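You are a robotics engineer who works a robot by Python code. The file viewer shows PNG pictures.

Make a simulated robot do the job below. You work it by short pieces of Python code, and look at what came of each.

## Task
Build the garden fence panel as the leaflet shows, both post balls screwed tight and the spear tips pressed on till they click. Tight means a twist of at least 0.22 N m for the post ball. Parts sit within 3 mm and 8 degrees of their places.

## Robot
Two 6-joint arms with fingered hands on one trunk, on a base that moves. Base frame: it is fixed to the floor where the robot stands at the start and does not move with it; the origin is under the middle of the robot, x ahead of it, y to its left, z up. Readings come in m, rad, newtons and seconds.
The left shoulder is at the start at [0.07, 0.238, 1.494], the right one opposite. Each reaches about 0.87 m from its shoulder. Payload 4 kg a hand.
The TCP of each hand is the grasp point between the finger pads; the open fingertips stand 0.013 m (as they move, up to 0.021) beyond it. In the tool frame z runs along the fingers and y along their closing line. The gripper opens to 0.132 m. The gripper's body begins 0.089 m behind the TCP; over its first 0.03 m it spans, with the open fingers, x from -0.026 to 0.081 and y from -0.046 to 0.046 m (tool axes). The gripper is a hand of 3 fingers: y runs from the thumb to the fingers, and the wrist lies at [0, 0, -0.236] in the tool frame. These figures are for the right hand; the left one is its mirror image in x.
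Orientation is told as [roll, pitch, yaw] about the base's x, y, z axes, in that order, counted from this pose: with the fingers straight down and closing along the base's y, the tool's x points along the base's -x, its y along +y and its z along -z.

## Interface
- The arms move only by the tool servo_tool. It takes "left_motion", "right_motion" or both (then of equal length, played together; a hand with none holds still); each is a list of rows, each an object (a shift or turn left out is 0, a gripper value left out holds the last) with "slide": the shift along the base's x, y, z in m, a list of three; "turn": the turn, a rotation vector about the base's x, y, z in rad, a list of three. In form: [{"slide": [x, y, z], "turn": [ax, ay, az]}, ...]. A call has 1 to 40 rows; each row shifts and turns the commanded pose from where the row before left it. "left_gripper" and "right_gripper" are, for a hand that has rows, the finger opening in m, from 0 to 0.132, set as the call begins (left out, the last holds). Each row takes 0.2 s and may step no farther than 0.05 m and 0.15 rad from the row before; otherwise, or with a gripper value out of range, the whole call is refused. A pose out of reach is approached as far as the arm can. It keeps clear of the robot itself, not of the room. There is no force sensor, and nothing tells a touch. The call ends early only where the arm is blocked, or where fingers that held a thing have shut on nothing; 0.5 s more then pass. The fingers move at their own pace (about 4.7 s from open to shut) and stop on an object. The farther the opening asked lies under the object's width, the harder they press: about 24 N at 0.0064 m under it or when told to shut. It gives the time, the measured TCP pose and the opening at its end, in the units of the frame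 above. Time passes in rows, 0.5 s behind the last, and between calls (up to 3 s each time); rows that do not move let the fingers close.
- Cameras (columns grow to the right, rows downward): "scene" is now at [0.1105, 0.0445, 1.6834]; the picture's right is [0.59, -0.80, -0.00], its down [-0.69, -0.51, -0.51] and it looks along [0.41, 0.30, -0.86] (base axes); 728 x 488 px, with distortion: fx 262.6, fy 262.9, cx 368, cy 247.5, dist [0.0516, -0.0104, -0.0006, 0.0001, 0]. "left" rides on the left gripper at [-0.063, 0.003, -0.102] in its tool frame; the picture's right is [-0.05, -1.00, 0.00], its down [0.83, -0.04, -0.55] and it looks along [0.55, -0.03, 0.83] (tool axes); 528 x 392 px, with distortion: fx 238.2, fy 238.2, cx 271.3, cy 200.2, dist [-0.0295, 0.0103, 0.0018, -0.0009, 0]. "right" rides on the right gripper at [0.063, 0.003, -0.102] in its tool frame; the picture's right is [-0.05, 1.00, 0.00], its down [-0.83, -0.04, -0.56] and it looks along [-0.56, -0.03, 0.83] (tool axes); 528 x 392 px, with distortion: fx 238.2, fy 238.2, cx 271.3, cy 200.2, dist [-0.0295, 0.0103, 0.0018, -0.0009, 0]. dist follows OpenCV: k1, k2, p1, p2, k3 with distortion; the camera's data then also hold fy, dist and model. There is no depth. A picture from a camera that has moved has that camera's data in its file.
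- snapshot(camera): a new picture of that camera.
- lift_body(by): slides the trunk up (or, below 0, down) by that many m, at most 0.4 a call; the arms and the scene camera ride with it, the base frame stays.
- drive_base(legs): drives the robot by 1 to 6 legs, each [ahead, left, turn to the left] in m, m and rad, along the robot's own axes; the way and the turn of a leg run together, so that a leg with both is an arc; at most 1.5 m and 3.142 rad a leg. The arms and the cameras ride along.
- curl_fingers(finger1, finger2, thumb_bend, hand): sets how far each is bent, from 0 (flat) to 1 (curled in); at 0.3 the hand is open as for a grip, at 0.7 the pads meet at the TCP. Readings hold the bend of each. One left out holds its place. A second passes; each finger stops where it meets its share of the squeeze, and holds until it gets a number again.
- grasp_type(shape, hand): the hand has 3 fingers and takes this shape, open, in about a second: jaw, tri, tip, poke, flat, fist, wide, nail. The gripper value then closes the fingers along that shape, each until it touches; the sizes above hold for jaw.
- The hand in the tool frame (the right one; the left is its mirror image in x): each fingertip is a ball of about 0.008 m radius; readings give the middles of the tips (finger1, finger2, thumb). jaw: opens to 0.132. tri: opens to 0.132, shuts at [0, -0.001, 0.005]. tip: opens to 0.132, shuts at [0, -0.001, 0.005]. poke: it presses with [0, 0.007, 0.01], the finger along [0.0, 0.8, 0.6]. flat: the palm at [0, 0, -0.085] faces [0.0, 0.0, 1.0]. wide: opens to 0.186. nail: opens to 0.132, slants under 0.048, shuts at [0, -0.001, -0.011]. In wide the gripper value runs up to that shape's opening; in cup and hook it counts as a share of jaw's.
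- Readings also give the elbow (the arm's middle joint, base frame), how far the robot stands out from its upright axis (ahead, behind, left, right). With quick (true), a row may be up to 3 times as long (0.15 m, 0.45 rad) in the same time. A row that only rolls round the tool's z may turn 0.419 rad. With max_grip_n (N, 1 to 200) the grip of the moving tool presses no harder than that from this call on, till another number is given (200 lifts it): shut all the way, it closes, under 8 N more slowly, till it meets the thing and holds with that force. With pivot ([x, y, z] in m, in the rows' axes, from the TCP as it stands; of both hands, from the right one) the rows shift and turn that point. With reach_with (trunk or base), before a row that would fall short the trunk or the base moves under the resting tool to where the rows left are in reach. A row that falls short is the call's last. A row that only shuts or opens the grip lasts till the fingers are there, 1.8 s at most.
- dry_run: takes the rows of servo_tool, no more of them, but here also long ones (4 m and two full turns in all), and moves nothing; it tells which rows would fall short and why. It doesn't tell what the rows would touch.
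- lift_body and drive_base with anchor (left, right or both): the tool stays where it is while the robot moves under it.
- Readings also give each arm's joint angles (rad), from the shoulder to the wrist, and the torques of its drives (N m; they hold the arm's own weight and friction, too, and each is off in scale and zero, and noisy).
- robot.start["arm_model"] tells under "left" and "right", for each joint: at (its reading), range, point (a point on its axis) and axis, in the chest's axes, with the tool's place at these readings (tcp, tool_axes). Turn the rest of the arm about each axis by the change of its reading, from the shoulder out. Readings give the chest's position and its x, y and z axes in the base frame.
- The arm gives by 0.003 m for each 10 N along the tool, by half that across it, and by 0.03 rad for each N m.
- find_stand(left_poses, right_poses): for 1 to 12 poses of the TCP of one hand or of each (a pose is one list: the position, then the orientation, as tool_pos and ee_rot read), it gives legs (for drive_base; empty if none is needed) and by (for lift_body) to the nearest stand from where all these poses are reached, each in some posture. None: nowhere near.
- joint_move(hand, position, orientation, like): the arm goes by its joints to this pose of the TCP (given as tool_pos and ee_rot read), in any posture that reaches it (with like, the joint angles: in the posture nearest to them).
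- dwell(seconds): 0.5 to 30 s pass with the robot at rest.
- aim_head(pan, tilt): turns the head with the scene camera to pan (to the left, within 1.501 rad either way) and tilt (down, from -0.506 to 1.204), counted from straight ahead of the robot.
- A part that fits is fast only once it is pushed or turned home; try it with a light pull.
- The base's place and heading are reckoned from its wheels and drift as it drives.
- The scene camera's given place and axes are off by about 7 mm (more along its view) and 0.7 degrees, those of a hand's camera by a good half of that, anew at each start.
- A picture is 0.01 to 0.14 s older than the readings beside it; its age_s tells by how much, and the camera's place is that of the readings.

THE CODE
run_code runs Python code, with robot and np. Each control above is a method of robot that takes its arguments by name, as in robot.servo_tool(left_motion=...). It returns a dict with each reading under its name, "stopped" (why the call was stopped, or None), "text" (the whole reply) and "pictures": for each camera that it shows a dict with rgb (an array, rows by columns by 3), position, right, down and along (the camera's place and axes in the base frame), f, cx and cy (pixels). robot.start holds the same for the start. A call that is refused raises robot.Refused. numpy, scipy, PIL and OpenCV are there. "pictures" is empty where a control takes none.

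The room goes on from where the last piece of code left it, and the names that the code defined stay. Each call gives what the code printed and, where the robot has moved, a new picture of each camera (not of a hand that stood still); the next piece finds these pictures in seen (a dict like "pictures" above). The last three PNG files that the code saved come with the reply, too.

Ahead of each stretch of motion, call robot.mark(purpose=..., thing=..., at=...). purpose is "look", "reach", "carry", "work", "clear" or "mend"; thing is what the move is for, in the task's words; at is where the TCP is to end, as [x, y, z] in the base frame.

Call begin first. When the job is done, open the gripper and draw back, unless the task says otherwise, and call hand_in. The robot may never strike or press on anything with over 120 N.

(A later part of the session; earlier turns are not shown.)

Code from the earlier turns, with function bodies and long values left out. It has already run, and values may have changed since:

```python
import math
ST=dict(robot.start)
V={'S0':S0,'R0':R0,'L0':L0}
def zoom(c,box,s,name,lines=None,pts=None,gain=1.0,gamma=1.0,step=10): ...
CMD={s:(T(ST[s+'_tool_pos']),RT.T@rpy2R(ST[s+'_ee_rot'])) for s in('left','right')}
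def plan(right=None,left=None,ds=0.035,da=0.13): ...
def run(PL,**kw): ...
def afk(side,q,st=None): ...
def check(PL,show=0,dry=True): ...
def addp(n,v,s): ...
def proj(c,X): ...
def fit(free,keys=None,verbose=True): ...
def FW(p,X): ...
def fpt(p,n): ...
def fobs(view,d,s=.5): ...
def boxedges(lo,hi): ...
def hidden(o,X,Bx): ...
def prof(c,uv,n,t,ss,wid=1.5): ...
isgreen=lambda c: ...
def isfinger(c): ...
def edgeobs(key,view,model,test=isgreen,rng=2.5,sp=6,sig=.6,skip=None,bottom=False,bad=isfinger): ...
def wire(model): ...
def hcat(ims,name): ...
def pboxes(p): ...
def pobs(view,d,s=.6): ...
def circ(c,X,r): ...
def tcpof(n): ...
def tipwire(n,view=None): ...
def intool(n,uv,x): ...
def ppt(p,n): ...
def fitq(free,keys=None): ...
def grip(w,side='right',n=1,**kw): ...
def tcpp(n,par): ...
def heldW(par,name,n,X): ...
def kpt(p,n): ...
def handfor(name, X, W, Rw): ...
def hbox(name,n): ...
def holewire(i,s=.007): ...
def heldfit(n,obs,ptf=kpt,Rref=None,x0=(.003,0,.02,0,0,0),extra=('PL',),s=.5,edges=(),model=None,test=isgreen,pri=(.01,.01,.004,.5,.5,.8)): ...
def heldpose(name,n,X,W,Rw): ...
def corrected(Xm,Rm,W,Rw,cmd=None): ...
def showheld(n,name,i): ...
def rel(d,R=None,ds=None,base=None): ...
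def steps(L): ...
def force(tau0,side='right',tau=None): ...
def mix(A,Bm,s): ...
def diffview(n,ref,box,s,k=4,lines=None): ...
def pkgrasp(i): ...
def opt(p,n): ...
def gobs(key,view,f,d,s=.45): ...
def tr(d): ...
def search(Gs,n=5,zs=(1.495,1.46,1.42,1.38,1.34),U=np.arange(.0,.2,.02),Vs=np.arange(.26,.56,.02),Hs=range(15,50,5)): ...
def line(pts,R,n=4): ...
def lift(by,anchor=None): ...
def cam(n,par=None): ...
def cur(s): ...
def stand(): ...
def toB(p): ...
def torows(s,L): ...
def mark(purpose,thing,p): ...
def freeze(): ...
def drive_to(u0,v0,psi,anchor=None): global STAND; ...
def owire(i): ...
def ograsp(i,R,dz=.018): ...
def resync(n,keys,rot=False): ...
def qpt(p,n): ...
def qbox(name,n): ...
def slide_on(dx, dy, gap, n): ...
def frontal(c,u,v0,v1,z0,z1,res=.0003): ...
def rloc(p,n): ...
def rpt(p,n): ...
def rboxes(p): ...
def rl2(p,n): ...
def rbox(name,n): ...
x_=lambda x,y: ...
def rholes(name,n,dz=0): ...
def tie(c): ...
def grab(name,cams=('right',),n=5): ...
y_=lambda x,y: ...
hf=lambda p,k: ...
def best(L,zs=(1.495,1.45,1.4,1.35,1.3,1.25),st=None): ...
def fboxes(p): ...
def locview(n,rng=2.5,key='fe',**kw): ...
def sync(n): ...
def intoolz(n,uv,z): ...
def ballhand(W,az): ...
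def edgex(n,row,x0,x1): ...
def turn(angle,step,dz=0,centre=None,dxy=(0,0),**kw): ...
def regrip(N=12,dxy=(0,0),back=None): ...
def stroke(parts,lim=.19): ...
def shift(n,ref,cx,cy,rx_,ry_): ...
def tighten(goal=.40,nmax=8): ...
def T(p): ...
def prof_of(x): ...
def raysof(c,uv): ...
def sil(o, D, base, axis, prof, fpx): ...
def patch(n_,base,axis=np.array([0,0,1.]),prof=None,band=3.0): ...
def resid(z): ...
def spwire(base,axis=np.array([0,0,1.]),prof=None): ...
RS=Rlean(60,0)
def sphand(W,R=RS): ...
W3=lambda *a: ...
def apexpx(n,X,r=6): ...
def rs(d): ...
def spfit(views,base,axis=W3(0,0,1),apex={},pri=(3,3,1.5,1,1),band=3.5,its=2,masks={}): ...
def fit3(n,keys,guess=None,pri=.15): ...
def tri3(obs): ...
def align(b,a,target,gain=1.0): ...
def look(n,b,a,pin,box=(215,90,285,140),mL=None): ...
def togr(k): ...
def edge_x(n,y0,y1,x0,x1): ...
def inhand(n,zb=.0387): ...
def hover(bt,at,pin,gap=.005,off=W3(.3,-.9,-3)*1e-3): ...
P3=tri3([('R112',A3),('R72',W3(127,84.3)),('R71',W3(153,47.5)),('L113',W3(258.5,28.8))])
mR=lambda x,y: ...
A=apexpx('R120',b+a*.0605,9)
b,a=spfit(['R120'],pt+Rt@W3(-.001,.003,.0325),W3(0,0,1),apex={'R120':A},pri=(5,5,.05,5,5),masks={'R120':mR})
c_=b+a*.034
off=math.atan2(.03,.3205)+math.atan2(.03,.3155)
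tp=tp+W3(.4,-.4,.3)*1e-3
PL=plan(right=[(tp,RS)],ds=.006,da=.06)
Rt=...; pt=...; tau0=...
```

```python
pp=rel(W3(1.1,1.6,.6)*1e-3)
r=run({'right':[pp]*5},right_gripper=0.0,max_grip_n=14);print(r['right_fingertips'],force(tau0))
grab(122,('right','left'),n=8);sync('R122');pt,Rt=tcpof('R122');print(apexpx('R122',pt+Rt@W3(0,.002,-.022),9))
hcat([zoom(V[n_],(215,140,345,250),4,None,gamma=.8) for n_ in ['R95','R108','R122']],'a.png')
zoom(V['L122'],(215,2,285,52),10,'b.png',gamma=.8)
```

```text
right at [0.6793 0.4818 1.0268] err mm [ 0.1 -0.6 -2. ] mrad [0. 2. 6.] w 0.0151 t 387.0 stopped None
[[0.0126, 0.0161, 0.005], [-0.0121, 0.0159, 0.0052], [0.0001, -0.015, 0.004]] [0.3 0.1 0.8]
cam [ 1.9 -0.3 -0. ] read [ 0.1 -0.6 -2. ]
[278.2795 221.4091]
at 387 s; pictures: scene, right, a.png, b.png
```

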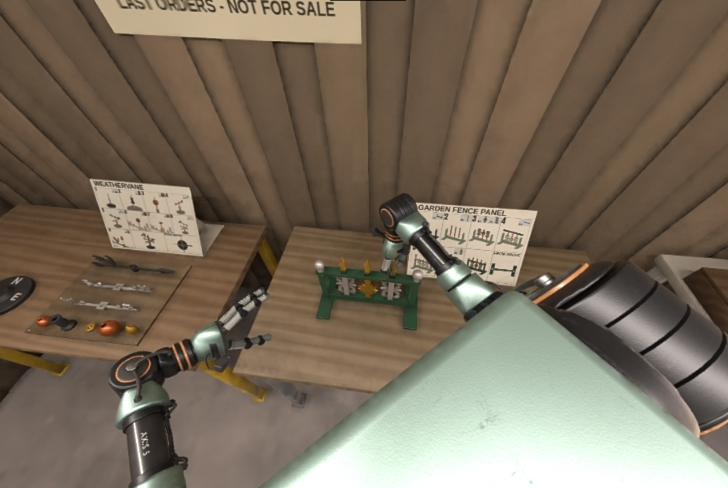

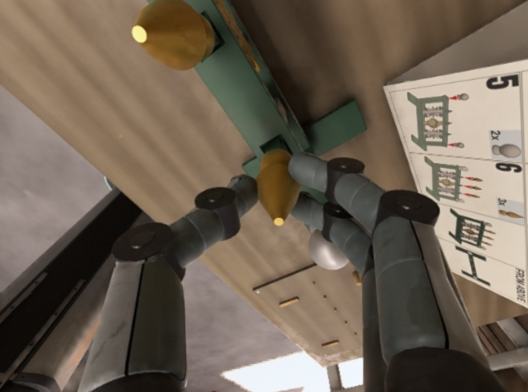

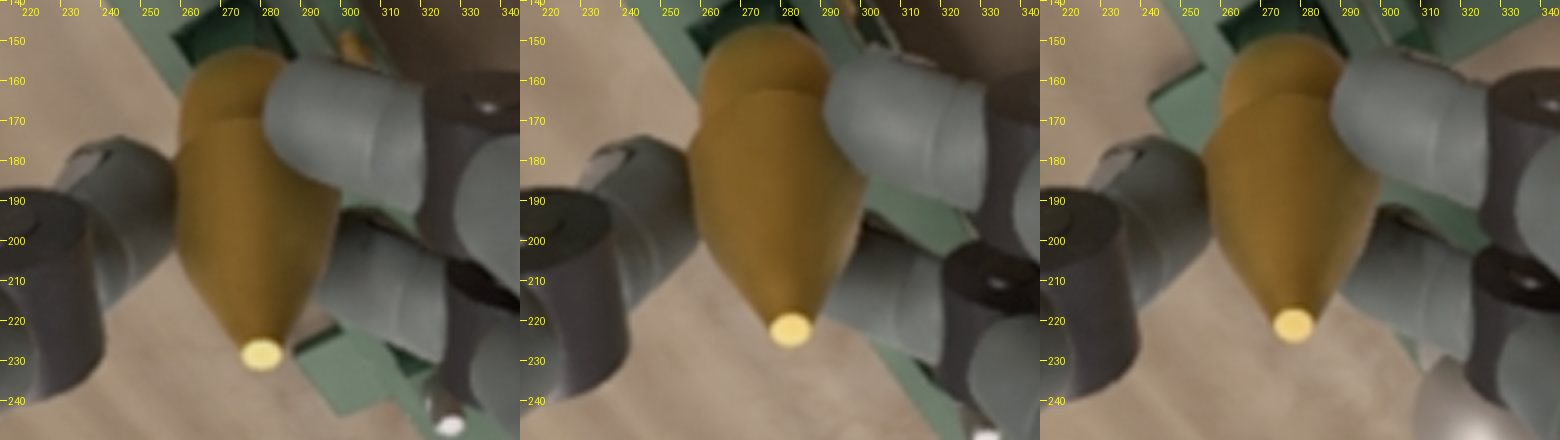

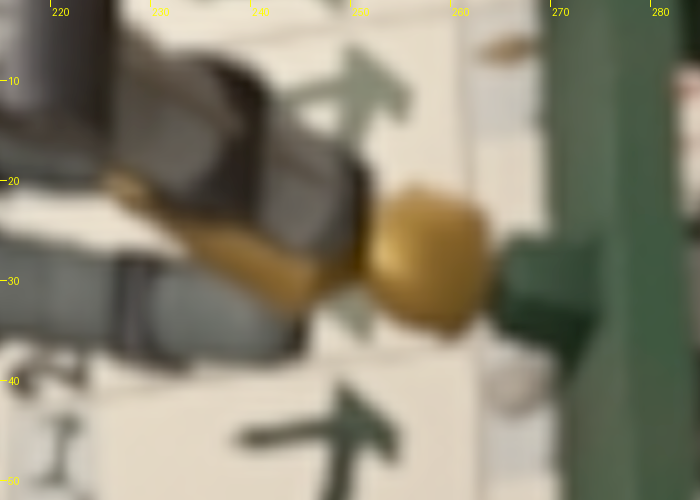

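```python
mark('work','spear tip',CMD['right'][0]-[0,0,.006])
r=run(steps([(-.2,-.5,-3),(-.4,-1,-6.5),(-.5,-1.4,-10),(-.7,-1.9,-13)]),right_gripper=0.0,max_grip_n=20);F=force(tau0);print(F,r['right_fingertips'])
grab(123,('right','left'),n=8);pt,Rt=tcpof('R123');A=apexpx('R123',pt+Rt@W3(0,.002,-.022),9);print(A)
if F[2]<19 and r['right_width']>.012 and np.linalg.norm(A-[280,223])<6 and np.abs(F[:2]).max()<3:
    r=run(steps([(-.4,-.9,-3.5),(-.8,-1.8,-7),(-1.1,-2.6,-10.5)]));F=force(tau0);print(F,r['right_fingertips'])
grab(124,('right','left'),n=8);sync('R124')
for n_,y0 in [('L122',28),('L123',28),('L124',28)]:
    print(n_,np.round(V[n_]['rgb'][y0:y0+5,259:272,0].astype(float).mean(0)),np.round(shift(n_,'L98',280,160,12,20),2))
hcat([zoom(V[n_],(232,12,282,47),10,None,gamma=.8,step=5) for n_ in ['L122','L123','L124']],'a.png')
hcat([zoom(V[n_],(235,130,325,240),5,None,gamma=.8) for n_ in ['R122','R123','R124']],'b.png')
```

```text
right at [0.6796 0.4811 1.0217] err mm [1.1 0.5 5.9] mrad [ 2. -8.  6.] w 0.0164 t 388.2 stopped None
[ 0.8 -0.1 16.4] [[0.0126, 0.0161, 0.005], [-0.0113, 0.0152, 0.0038], [-0.0001, -0.0146, 0.0025]]
[279.357  223.9469]
right at [0.6785 0.4805 1.0195] err mm [ 1.2  2.6 14.2] mrad [  8. -15.   8.] w 0.0177 t 389.0 stopped None
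[ 1.   0.6 33.1] [[0.0117, 0.0169, 0.0038], [-0.0113, 0.0152, 0.0038], [0.0005, -0.0143, 0.003]]
cam [ 0.7  2.9 14.9] read [ 1.2  2.6 14.2]
L122 [105.  99.  95.  89.  80.  64.  48.  47.  47.  43.  41.  40.  39.] [-0.17 -0.21]
L123 [149. 135. 124. 117. 110. 105.  99.  86.  64.  46.  40.  38.  37.] [-0.11 -0.21]
L124 [146. 131. 119. 111. 105.  99.  92.  82.  63.  46.  37.  35.  34.] [-0.03 -0.22]
at 389 s; pictures: scene, right, left, a.png, b.png
```

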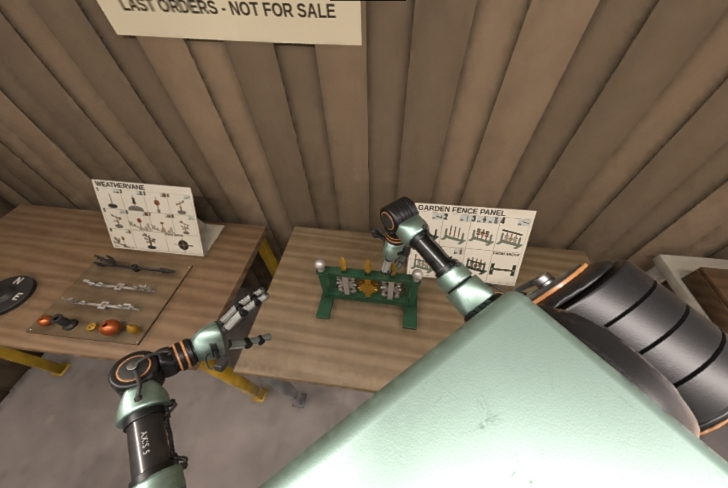

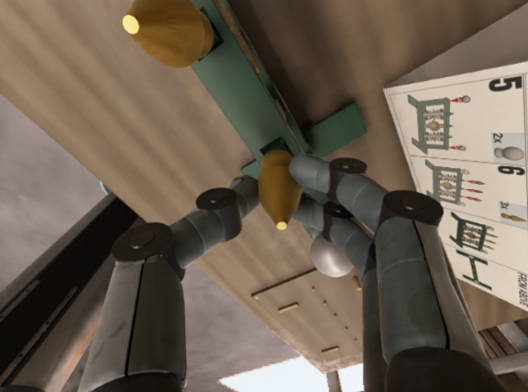

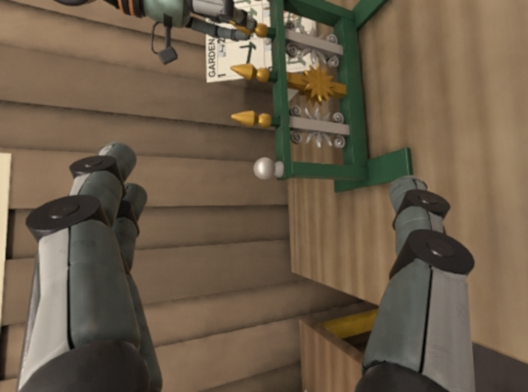

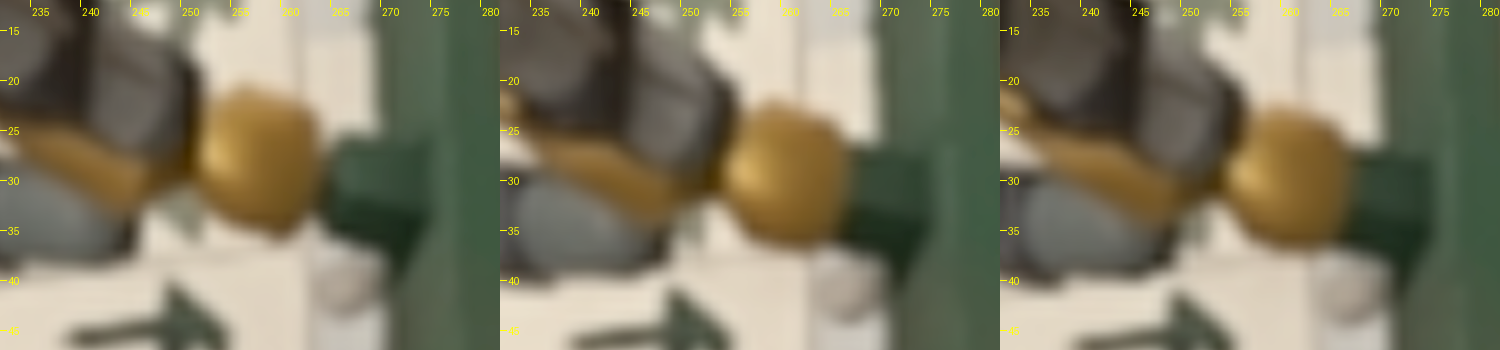

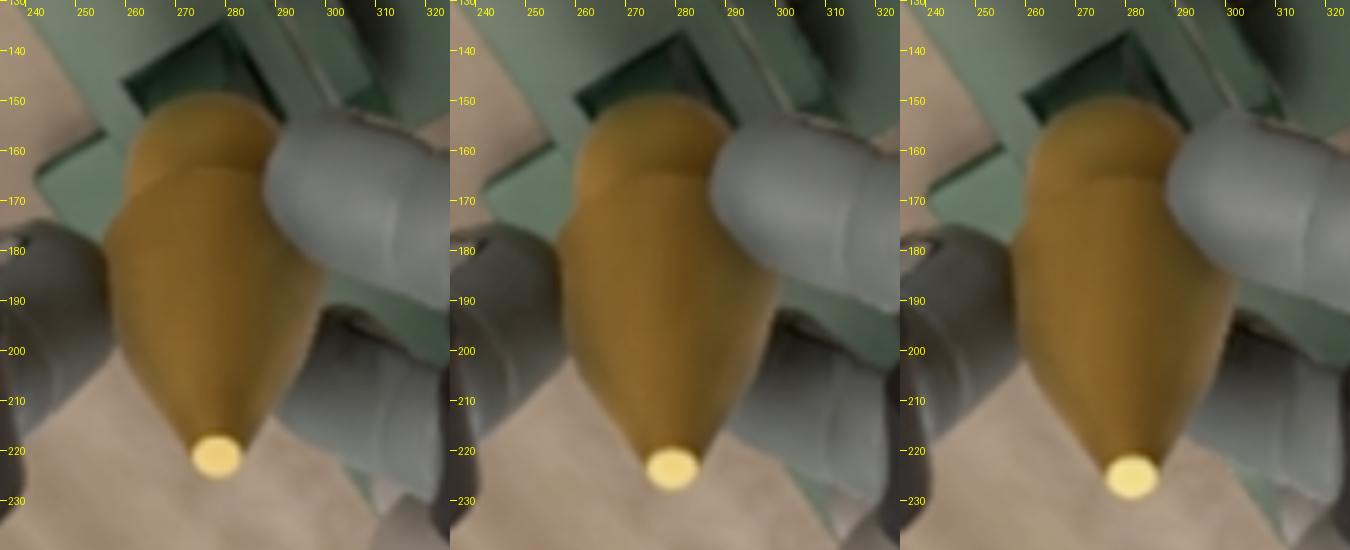

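```python
r=run(steps([(1,1.8,8),(2,3.5,16),(2.3,3.9,21),(2.3,3.9,24)]));F=force(tau0);print(F,r['right_fingertips'])
grab(125,('right','left'),n=8);sync('R125');print(shift('L125','L124',261,30,5,7))
hcat([zoom(V[n_],(243,15,283,45),12,None,gamma=.65,gain=1.2,step=5) for n_ in ['L122','L124','L125']],'a.png')
```

```text
right at [0.6797 0.4819 1.0269] err mm [ 0.1  0.1 -2.4] mrad [2. 2. 8.] w 0.0157 t 390.2 stopped None
[ 0.1  0.4 -0.5] [[0.0114, 0.0174, 0.0054], [-0.0122, 0.0152, 0.0047], [0.0005, -0.0143, 0.003]]
cam [ 1.6 -0.4 -2.3] read [ 0.1  0.1 -2.4]
[-3.2502 -1.6196]
at 390 s; pictures: scene, right, left, a.png
```

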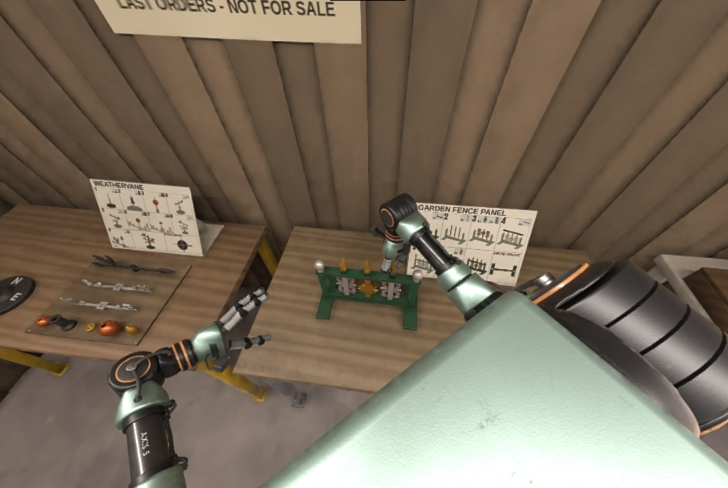

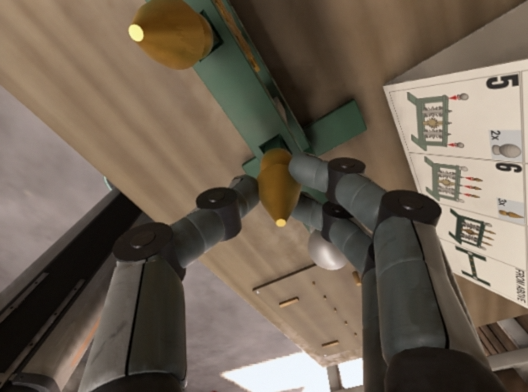

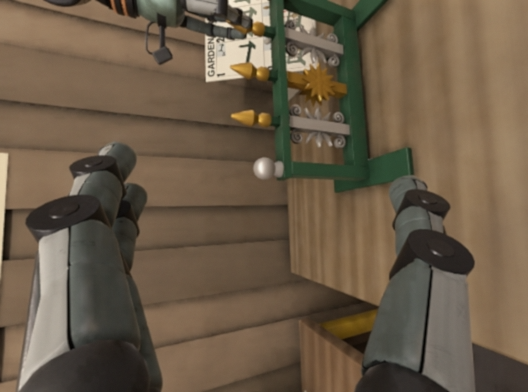

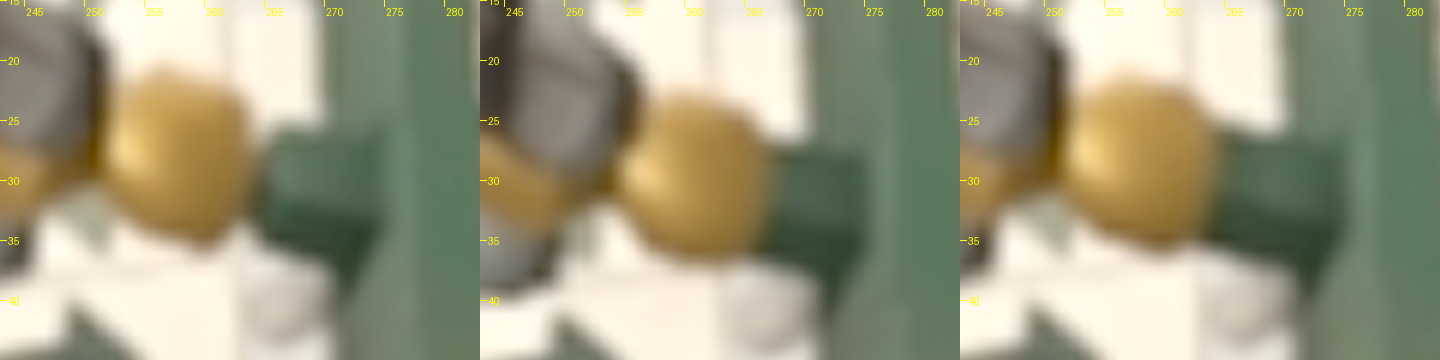

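```python
r=run(steps([(.2,-.2,-4),(.3,-.5,-7.5),(.3,-.9,-10)]));F=force(tau0);print(F)
grab(126,('left',),n=8);print(shift('L126','L124',261,30,5,7))
if F[2]>2 and cur('right')[0][2]<1.0235:
    pe=W3(.55,.38,1.02)
    mark('clear','spear tip',pe)
    grip(0.052)
    p,R=CMD['right']
    PL=plan(right=[(p+[0,0,.026],R,.015),(W3(.65,.44,1.06),RS,.03),(W3(.60,.40,1.045),RS),(pe,RS)],ds=.035)
    if ST['right_width']>.04 and check(PL):
        run(PL,right_gripper=.08)
        grab(127,('right','left','scene'),n=12)
        zoom(V['L127'],(200,0,420,200),5,'a.png',gamma=.8,step=20)
        zoom(V['S127'],(300,240,440,340),8,'b.png',gamma=.8,step=20)
```

```text
right at [0.6809 0.4808 1.0221] err mm [ 0.9 -0.1  2.8] mrad [ 3. -1.  8.] w 0.0158 t 391.2 stopped None
[-0.7  0.3  7.6]
[-0.6373 -0.4884]
right at [0.681  0.4791 1.0181] err mm [ 1.1 -1.8 -1.2] mrad [1. 3. 8.] w 0.0528 t 392.6 stopped None
[[0.0116, 0.0336, 0.0046], [-0.0119, 0.0335, 0.005], [0.0005, -0.0348, 0.004]]
right 9 rows; margins [0.71 0.56 0.62 0.33 2.14 0.12 1.36] min|j6| 1.6 step 0.12 end [-0.44  0.76  0.    2.18  0.67 -1.6   1.65]
right at [0.551  0.378  1.0182] err mm [ 1.  -2.  -1.8] mrad [2. 2. 6.] w 0.078 t 394.9 stopped None
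at 395 s; pictures: scene, right, a.png, b.png
```

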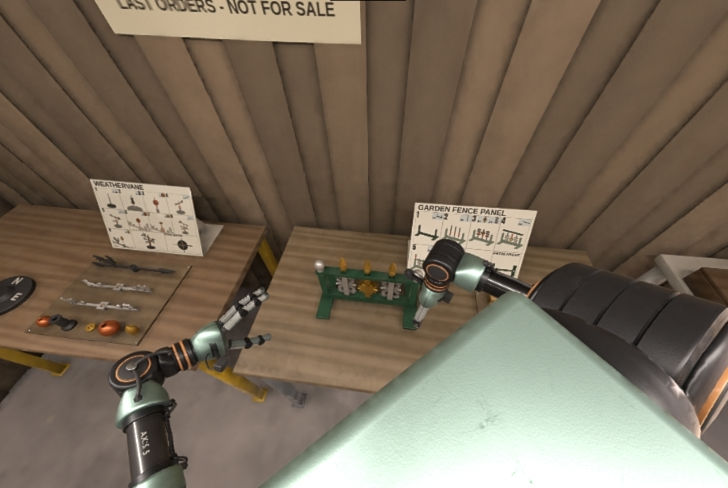

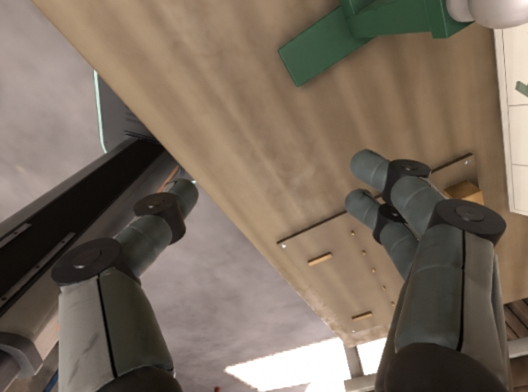

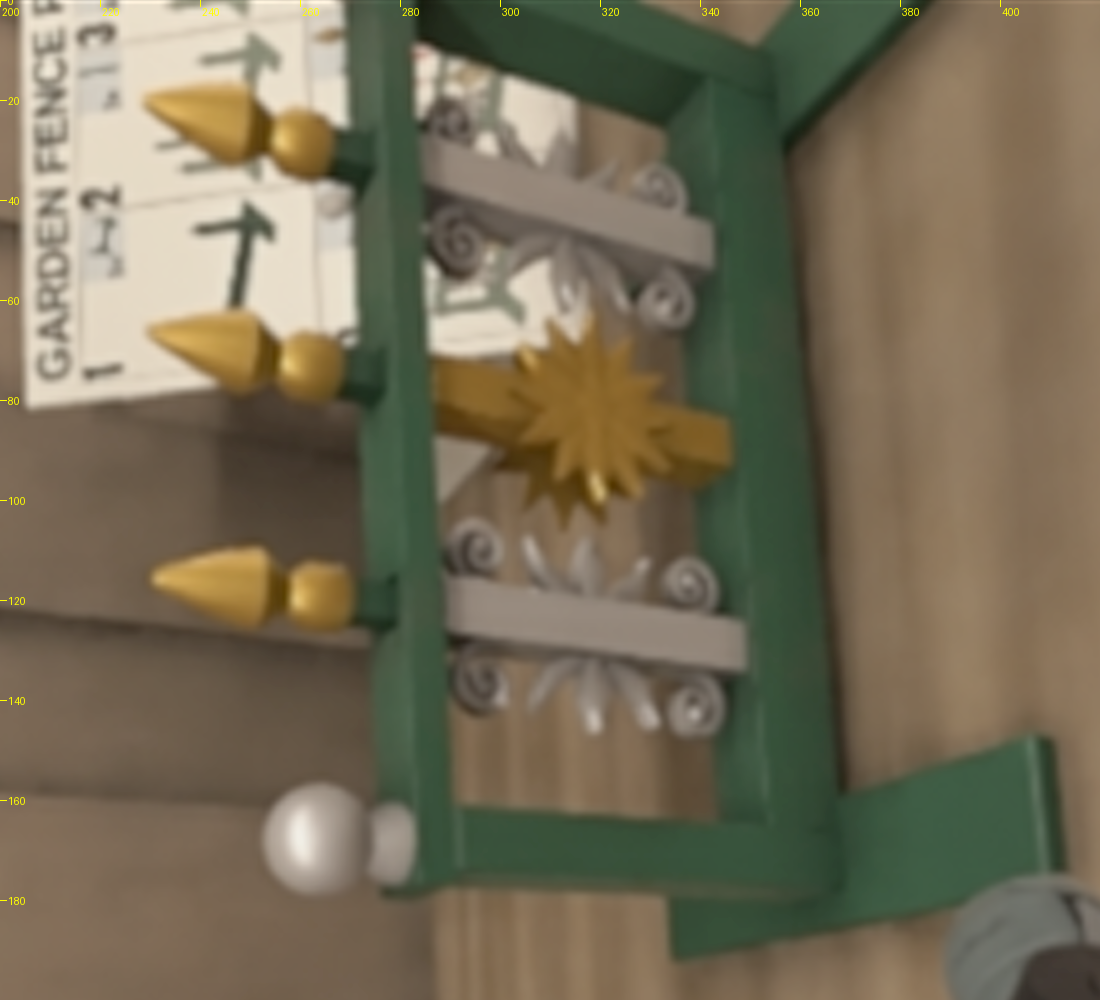

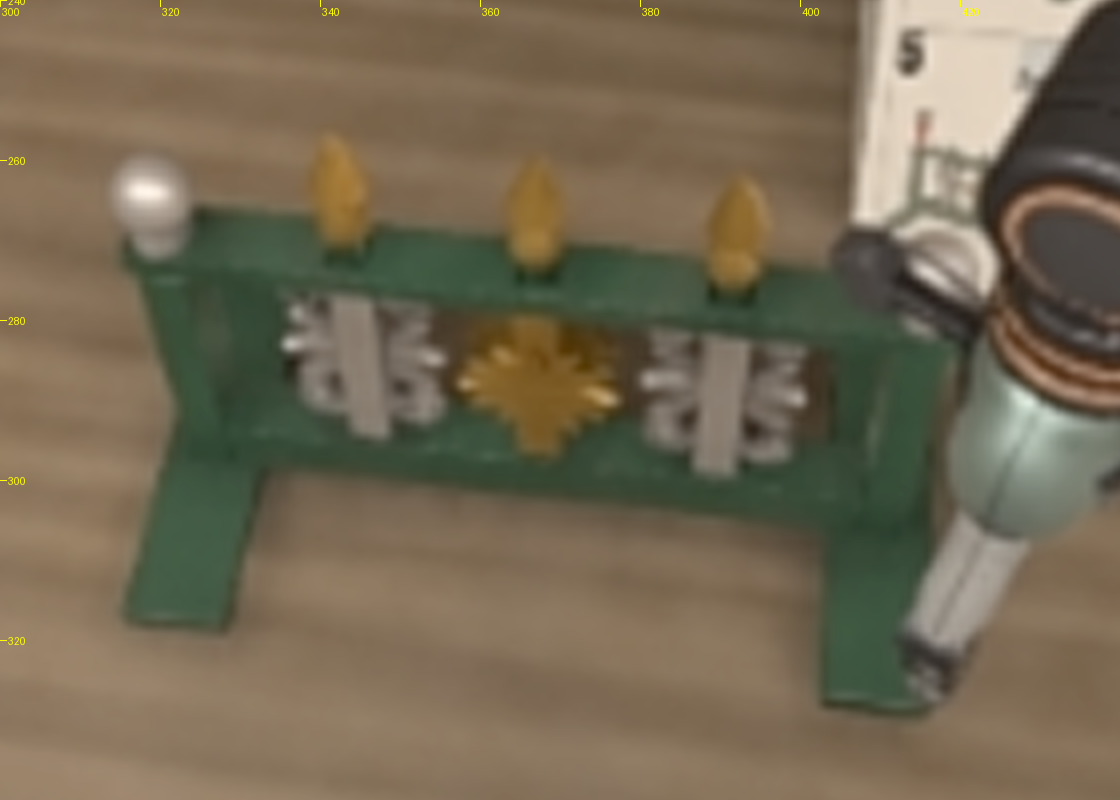

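```python
locview('L127')
for P_ in (W3(.6838,.639,.984),W3(.6827,.559,.984),W3(.6815,.479,.984)):
    b_,a_=spfit(['L127'],P_,pri=(.7,.7,5,2,2));print(np.round(b_,4),np.round(np.degrees(a_[:2]),1))
print('frame shift px since before spears',shift('L127','L86',280,160,12,20),shift('L127','L86',400,160,15,15))
for nm_,c0 in [('scrollL',(338,128)),('sun',(320,85)),('scrollR',(332,48))]: print(nm_,np.round(shift('L127','L86',*c0,12,16),2))
best=[]
for n_ in V:
    if n_[0]!='R': continue
    try: c_=cam(n_)
    except Exception: continue
    X_=W3(.85,.2,.88)-c_['position'];cs=X_@c_['along']/np.linalg.norm(X_)
    if cs>.8: best.append((round(float(np.linalg.norm(X_)),2),n_,round(float(cs),2)))
best.sort();print(best[:8])
hcat([zoom(V['R115'],(390,40,528,300),3.5,None,step=50).rotate(90,expand=True),zoom(V['R106'],(380,90,528,330),3.3,None,step=50).rotate(90,expand=True)],'a.png')
zoom(V['S86'],(400,195,545,290),8,'b.png',step=50)
if best: zoom(V[best[0][1]],(0,0,528,392),2.5,None,step=100).rotate(180).save('c.png')
```

```text
spfit d [ 0.05  0.31  0.17 -0.2   0.83] rms 0.32
[0.6839 0.6393 0.9842] [-0.2  0.8]
spfit d [-0.09  3.08  0.64 -4.57  0.74] rms 0.51
[0.6826 0.5621 0.9846] [-4.6  0.7]
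spfit d [ 0.01  0.25  0.85 -2.84  3.38] rms 0.35
[0.6815 0.4792 0.9849] [-2.8  3.4]
frame shift px since before spears [-0.0421 -0.0459] [-0.2267 -0.1165]
scrollL [-0.13 -0.11]
sun [-0.14 -0.14]
scrollR [-0.07  0.06]
[(0.28, 'R5', 0.84), (0.28, 'R6', 0.84), (0.32, 'R4', 0.83), (0.32, 'R7', 0.89), (0.32, 'R8', 0.89), (0.32, 'R9', 0.89), (0.35, 'R18', 0.82), (0.35, 'R19', 0.82)]
at 395 s; pictures: a.png, b.png, c.png
```

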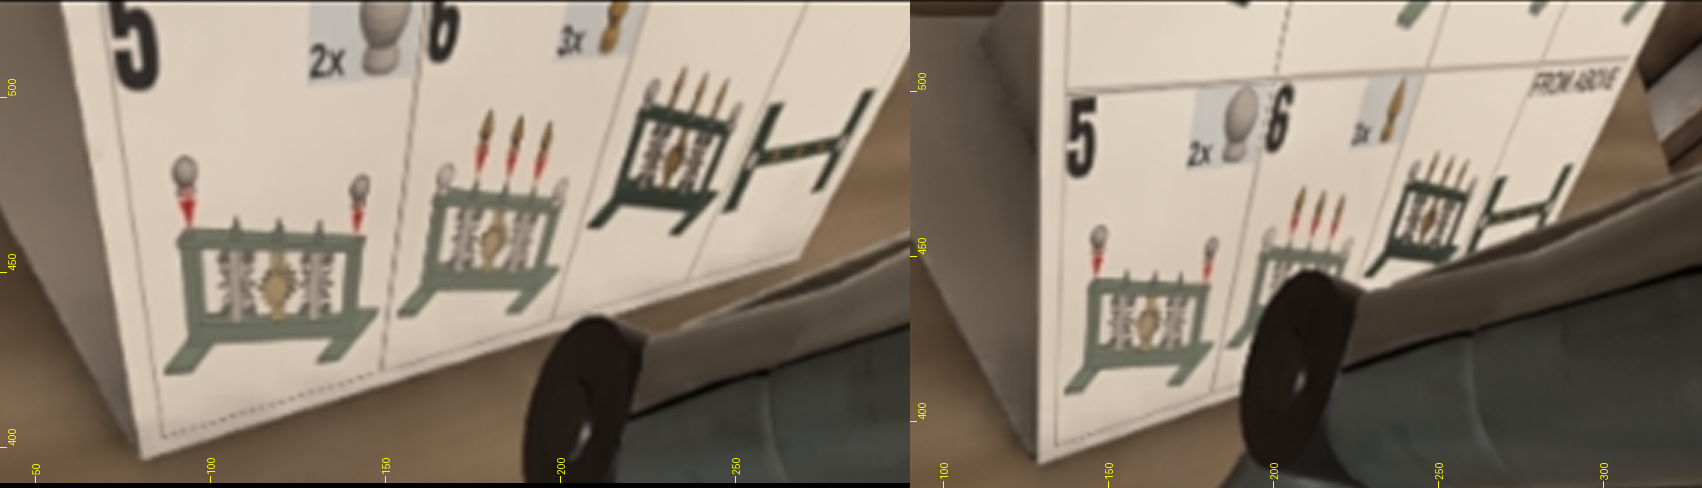

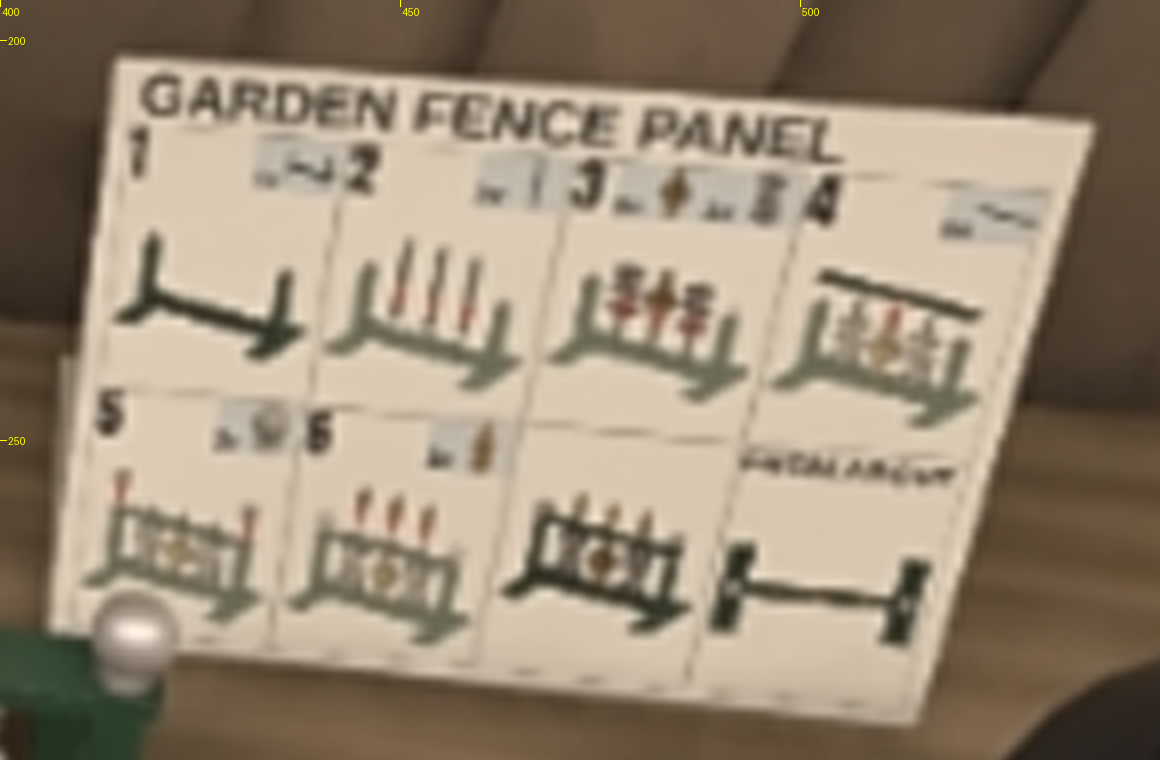

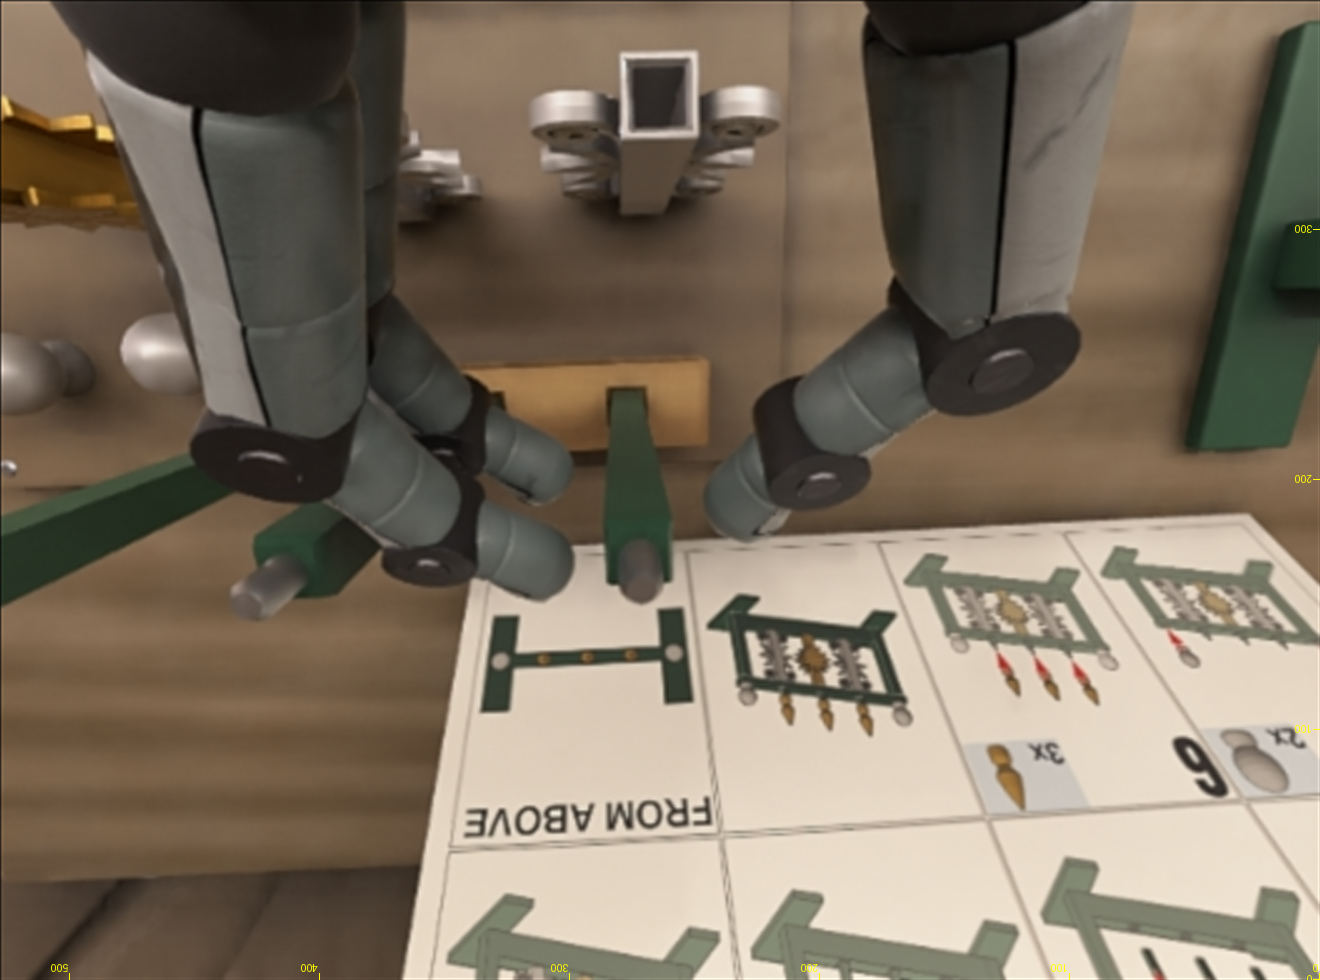

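```python
locview('R125');locview('R110');locview('S127')
zoom(cam('L127'),(220,10,290,135),8,'a.png',lines=[[P_,P_+[0,0,.0605]] for P_ in (W3(.6838,.639,.984),W3(.6827,.559,.984),W3(.6815,.479,.984))],gamma=.8,step=5)
A1=apexpx('R110',W3(.6838,.639,1.0445),14);A2=apexpx('R125',W3(.6827,.559,1.0445),14);print(A1,A2)
tri3([('R110',A1),('L127',W3(231,115.7))]);tri3([('R125',A2),('L127',W3(229.7,66.4))]);tri3([('S127',W3(392.6,262)),('L127',W3(228.9,20))]);tri3([('S127',W3(366.9,260)),('L127',W3(229.7,66.4))])
```

```text
[133.4513  21.9395] [135.3468  32.5103]
[0.6839 0.6413 1.0457] [ 0.   0.1 -0.2  0.9]
[0.6827 0.5597 1.0456] [-0.   0.  -0.   0.1]
[0.6822 0.4794 1.0453] [ 0.3  0.5 -0.2  0.2]
[0.6826 0.5596 1.0456] [ 0.1  0.1 -0.   0. ]
at 395 s; pictures: a.png
```

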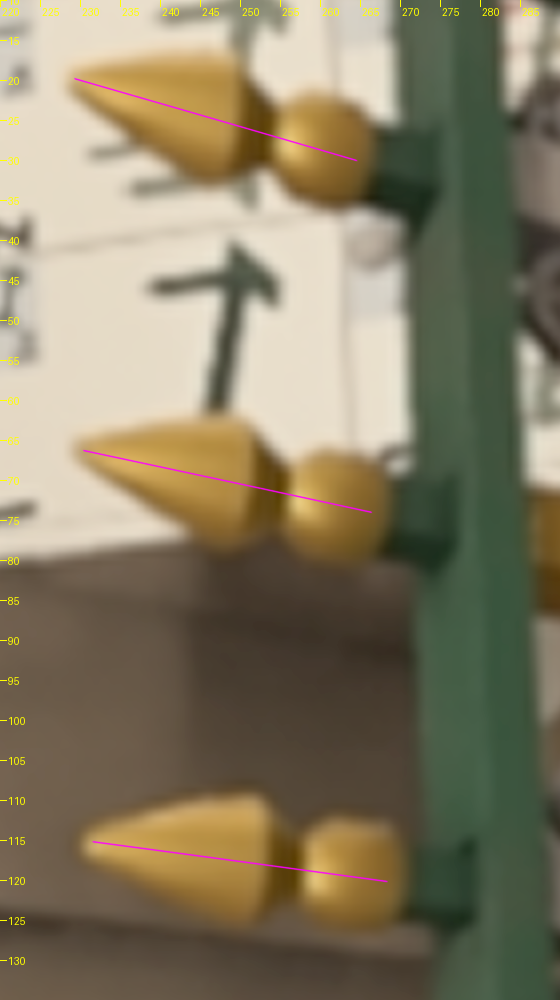

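Request:
hand_in()

```text
Handed in.
```

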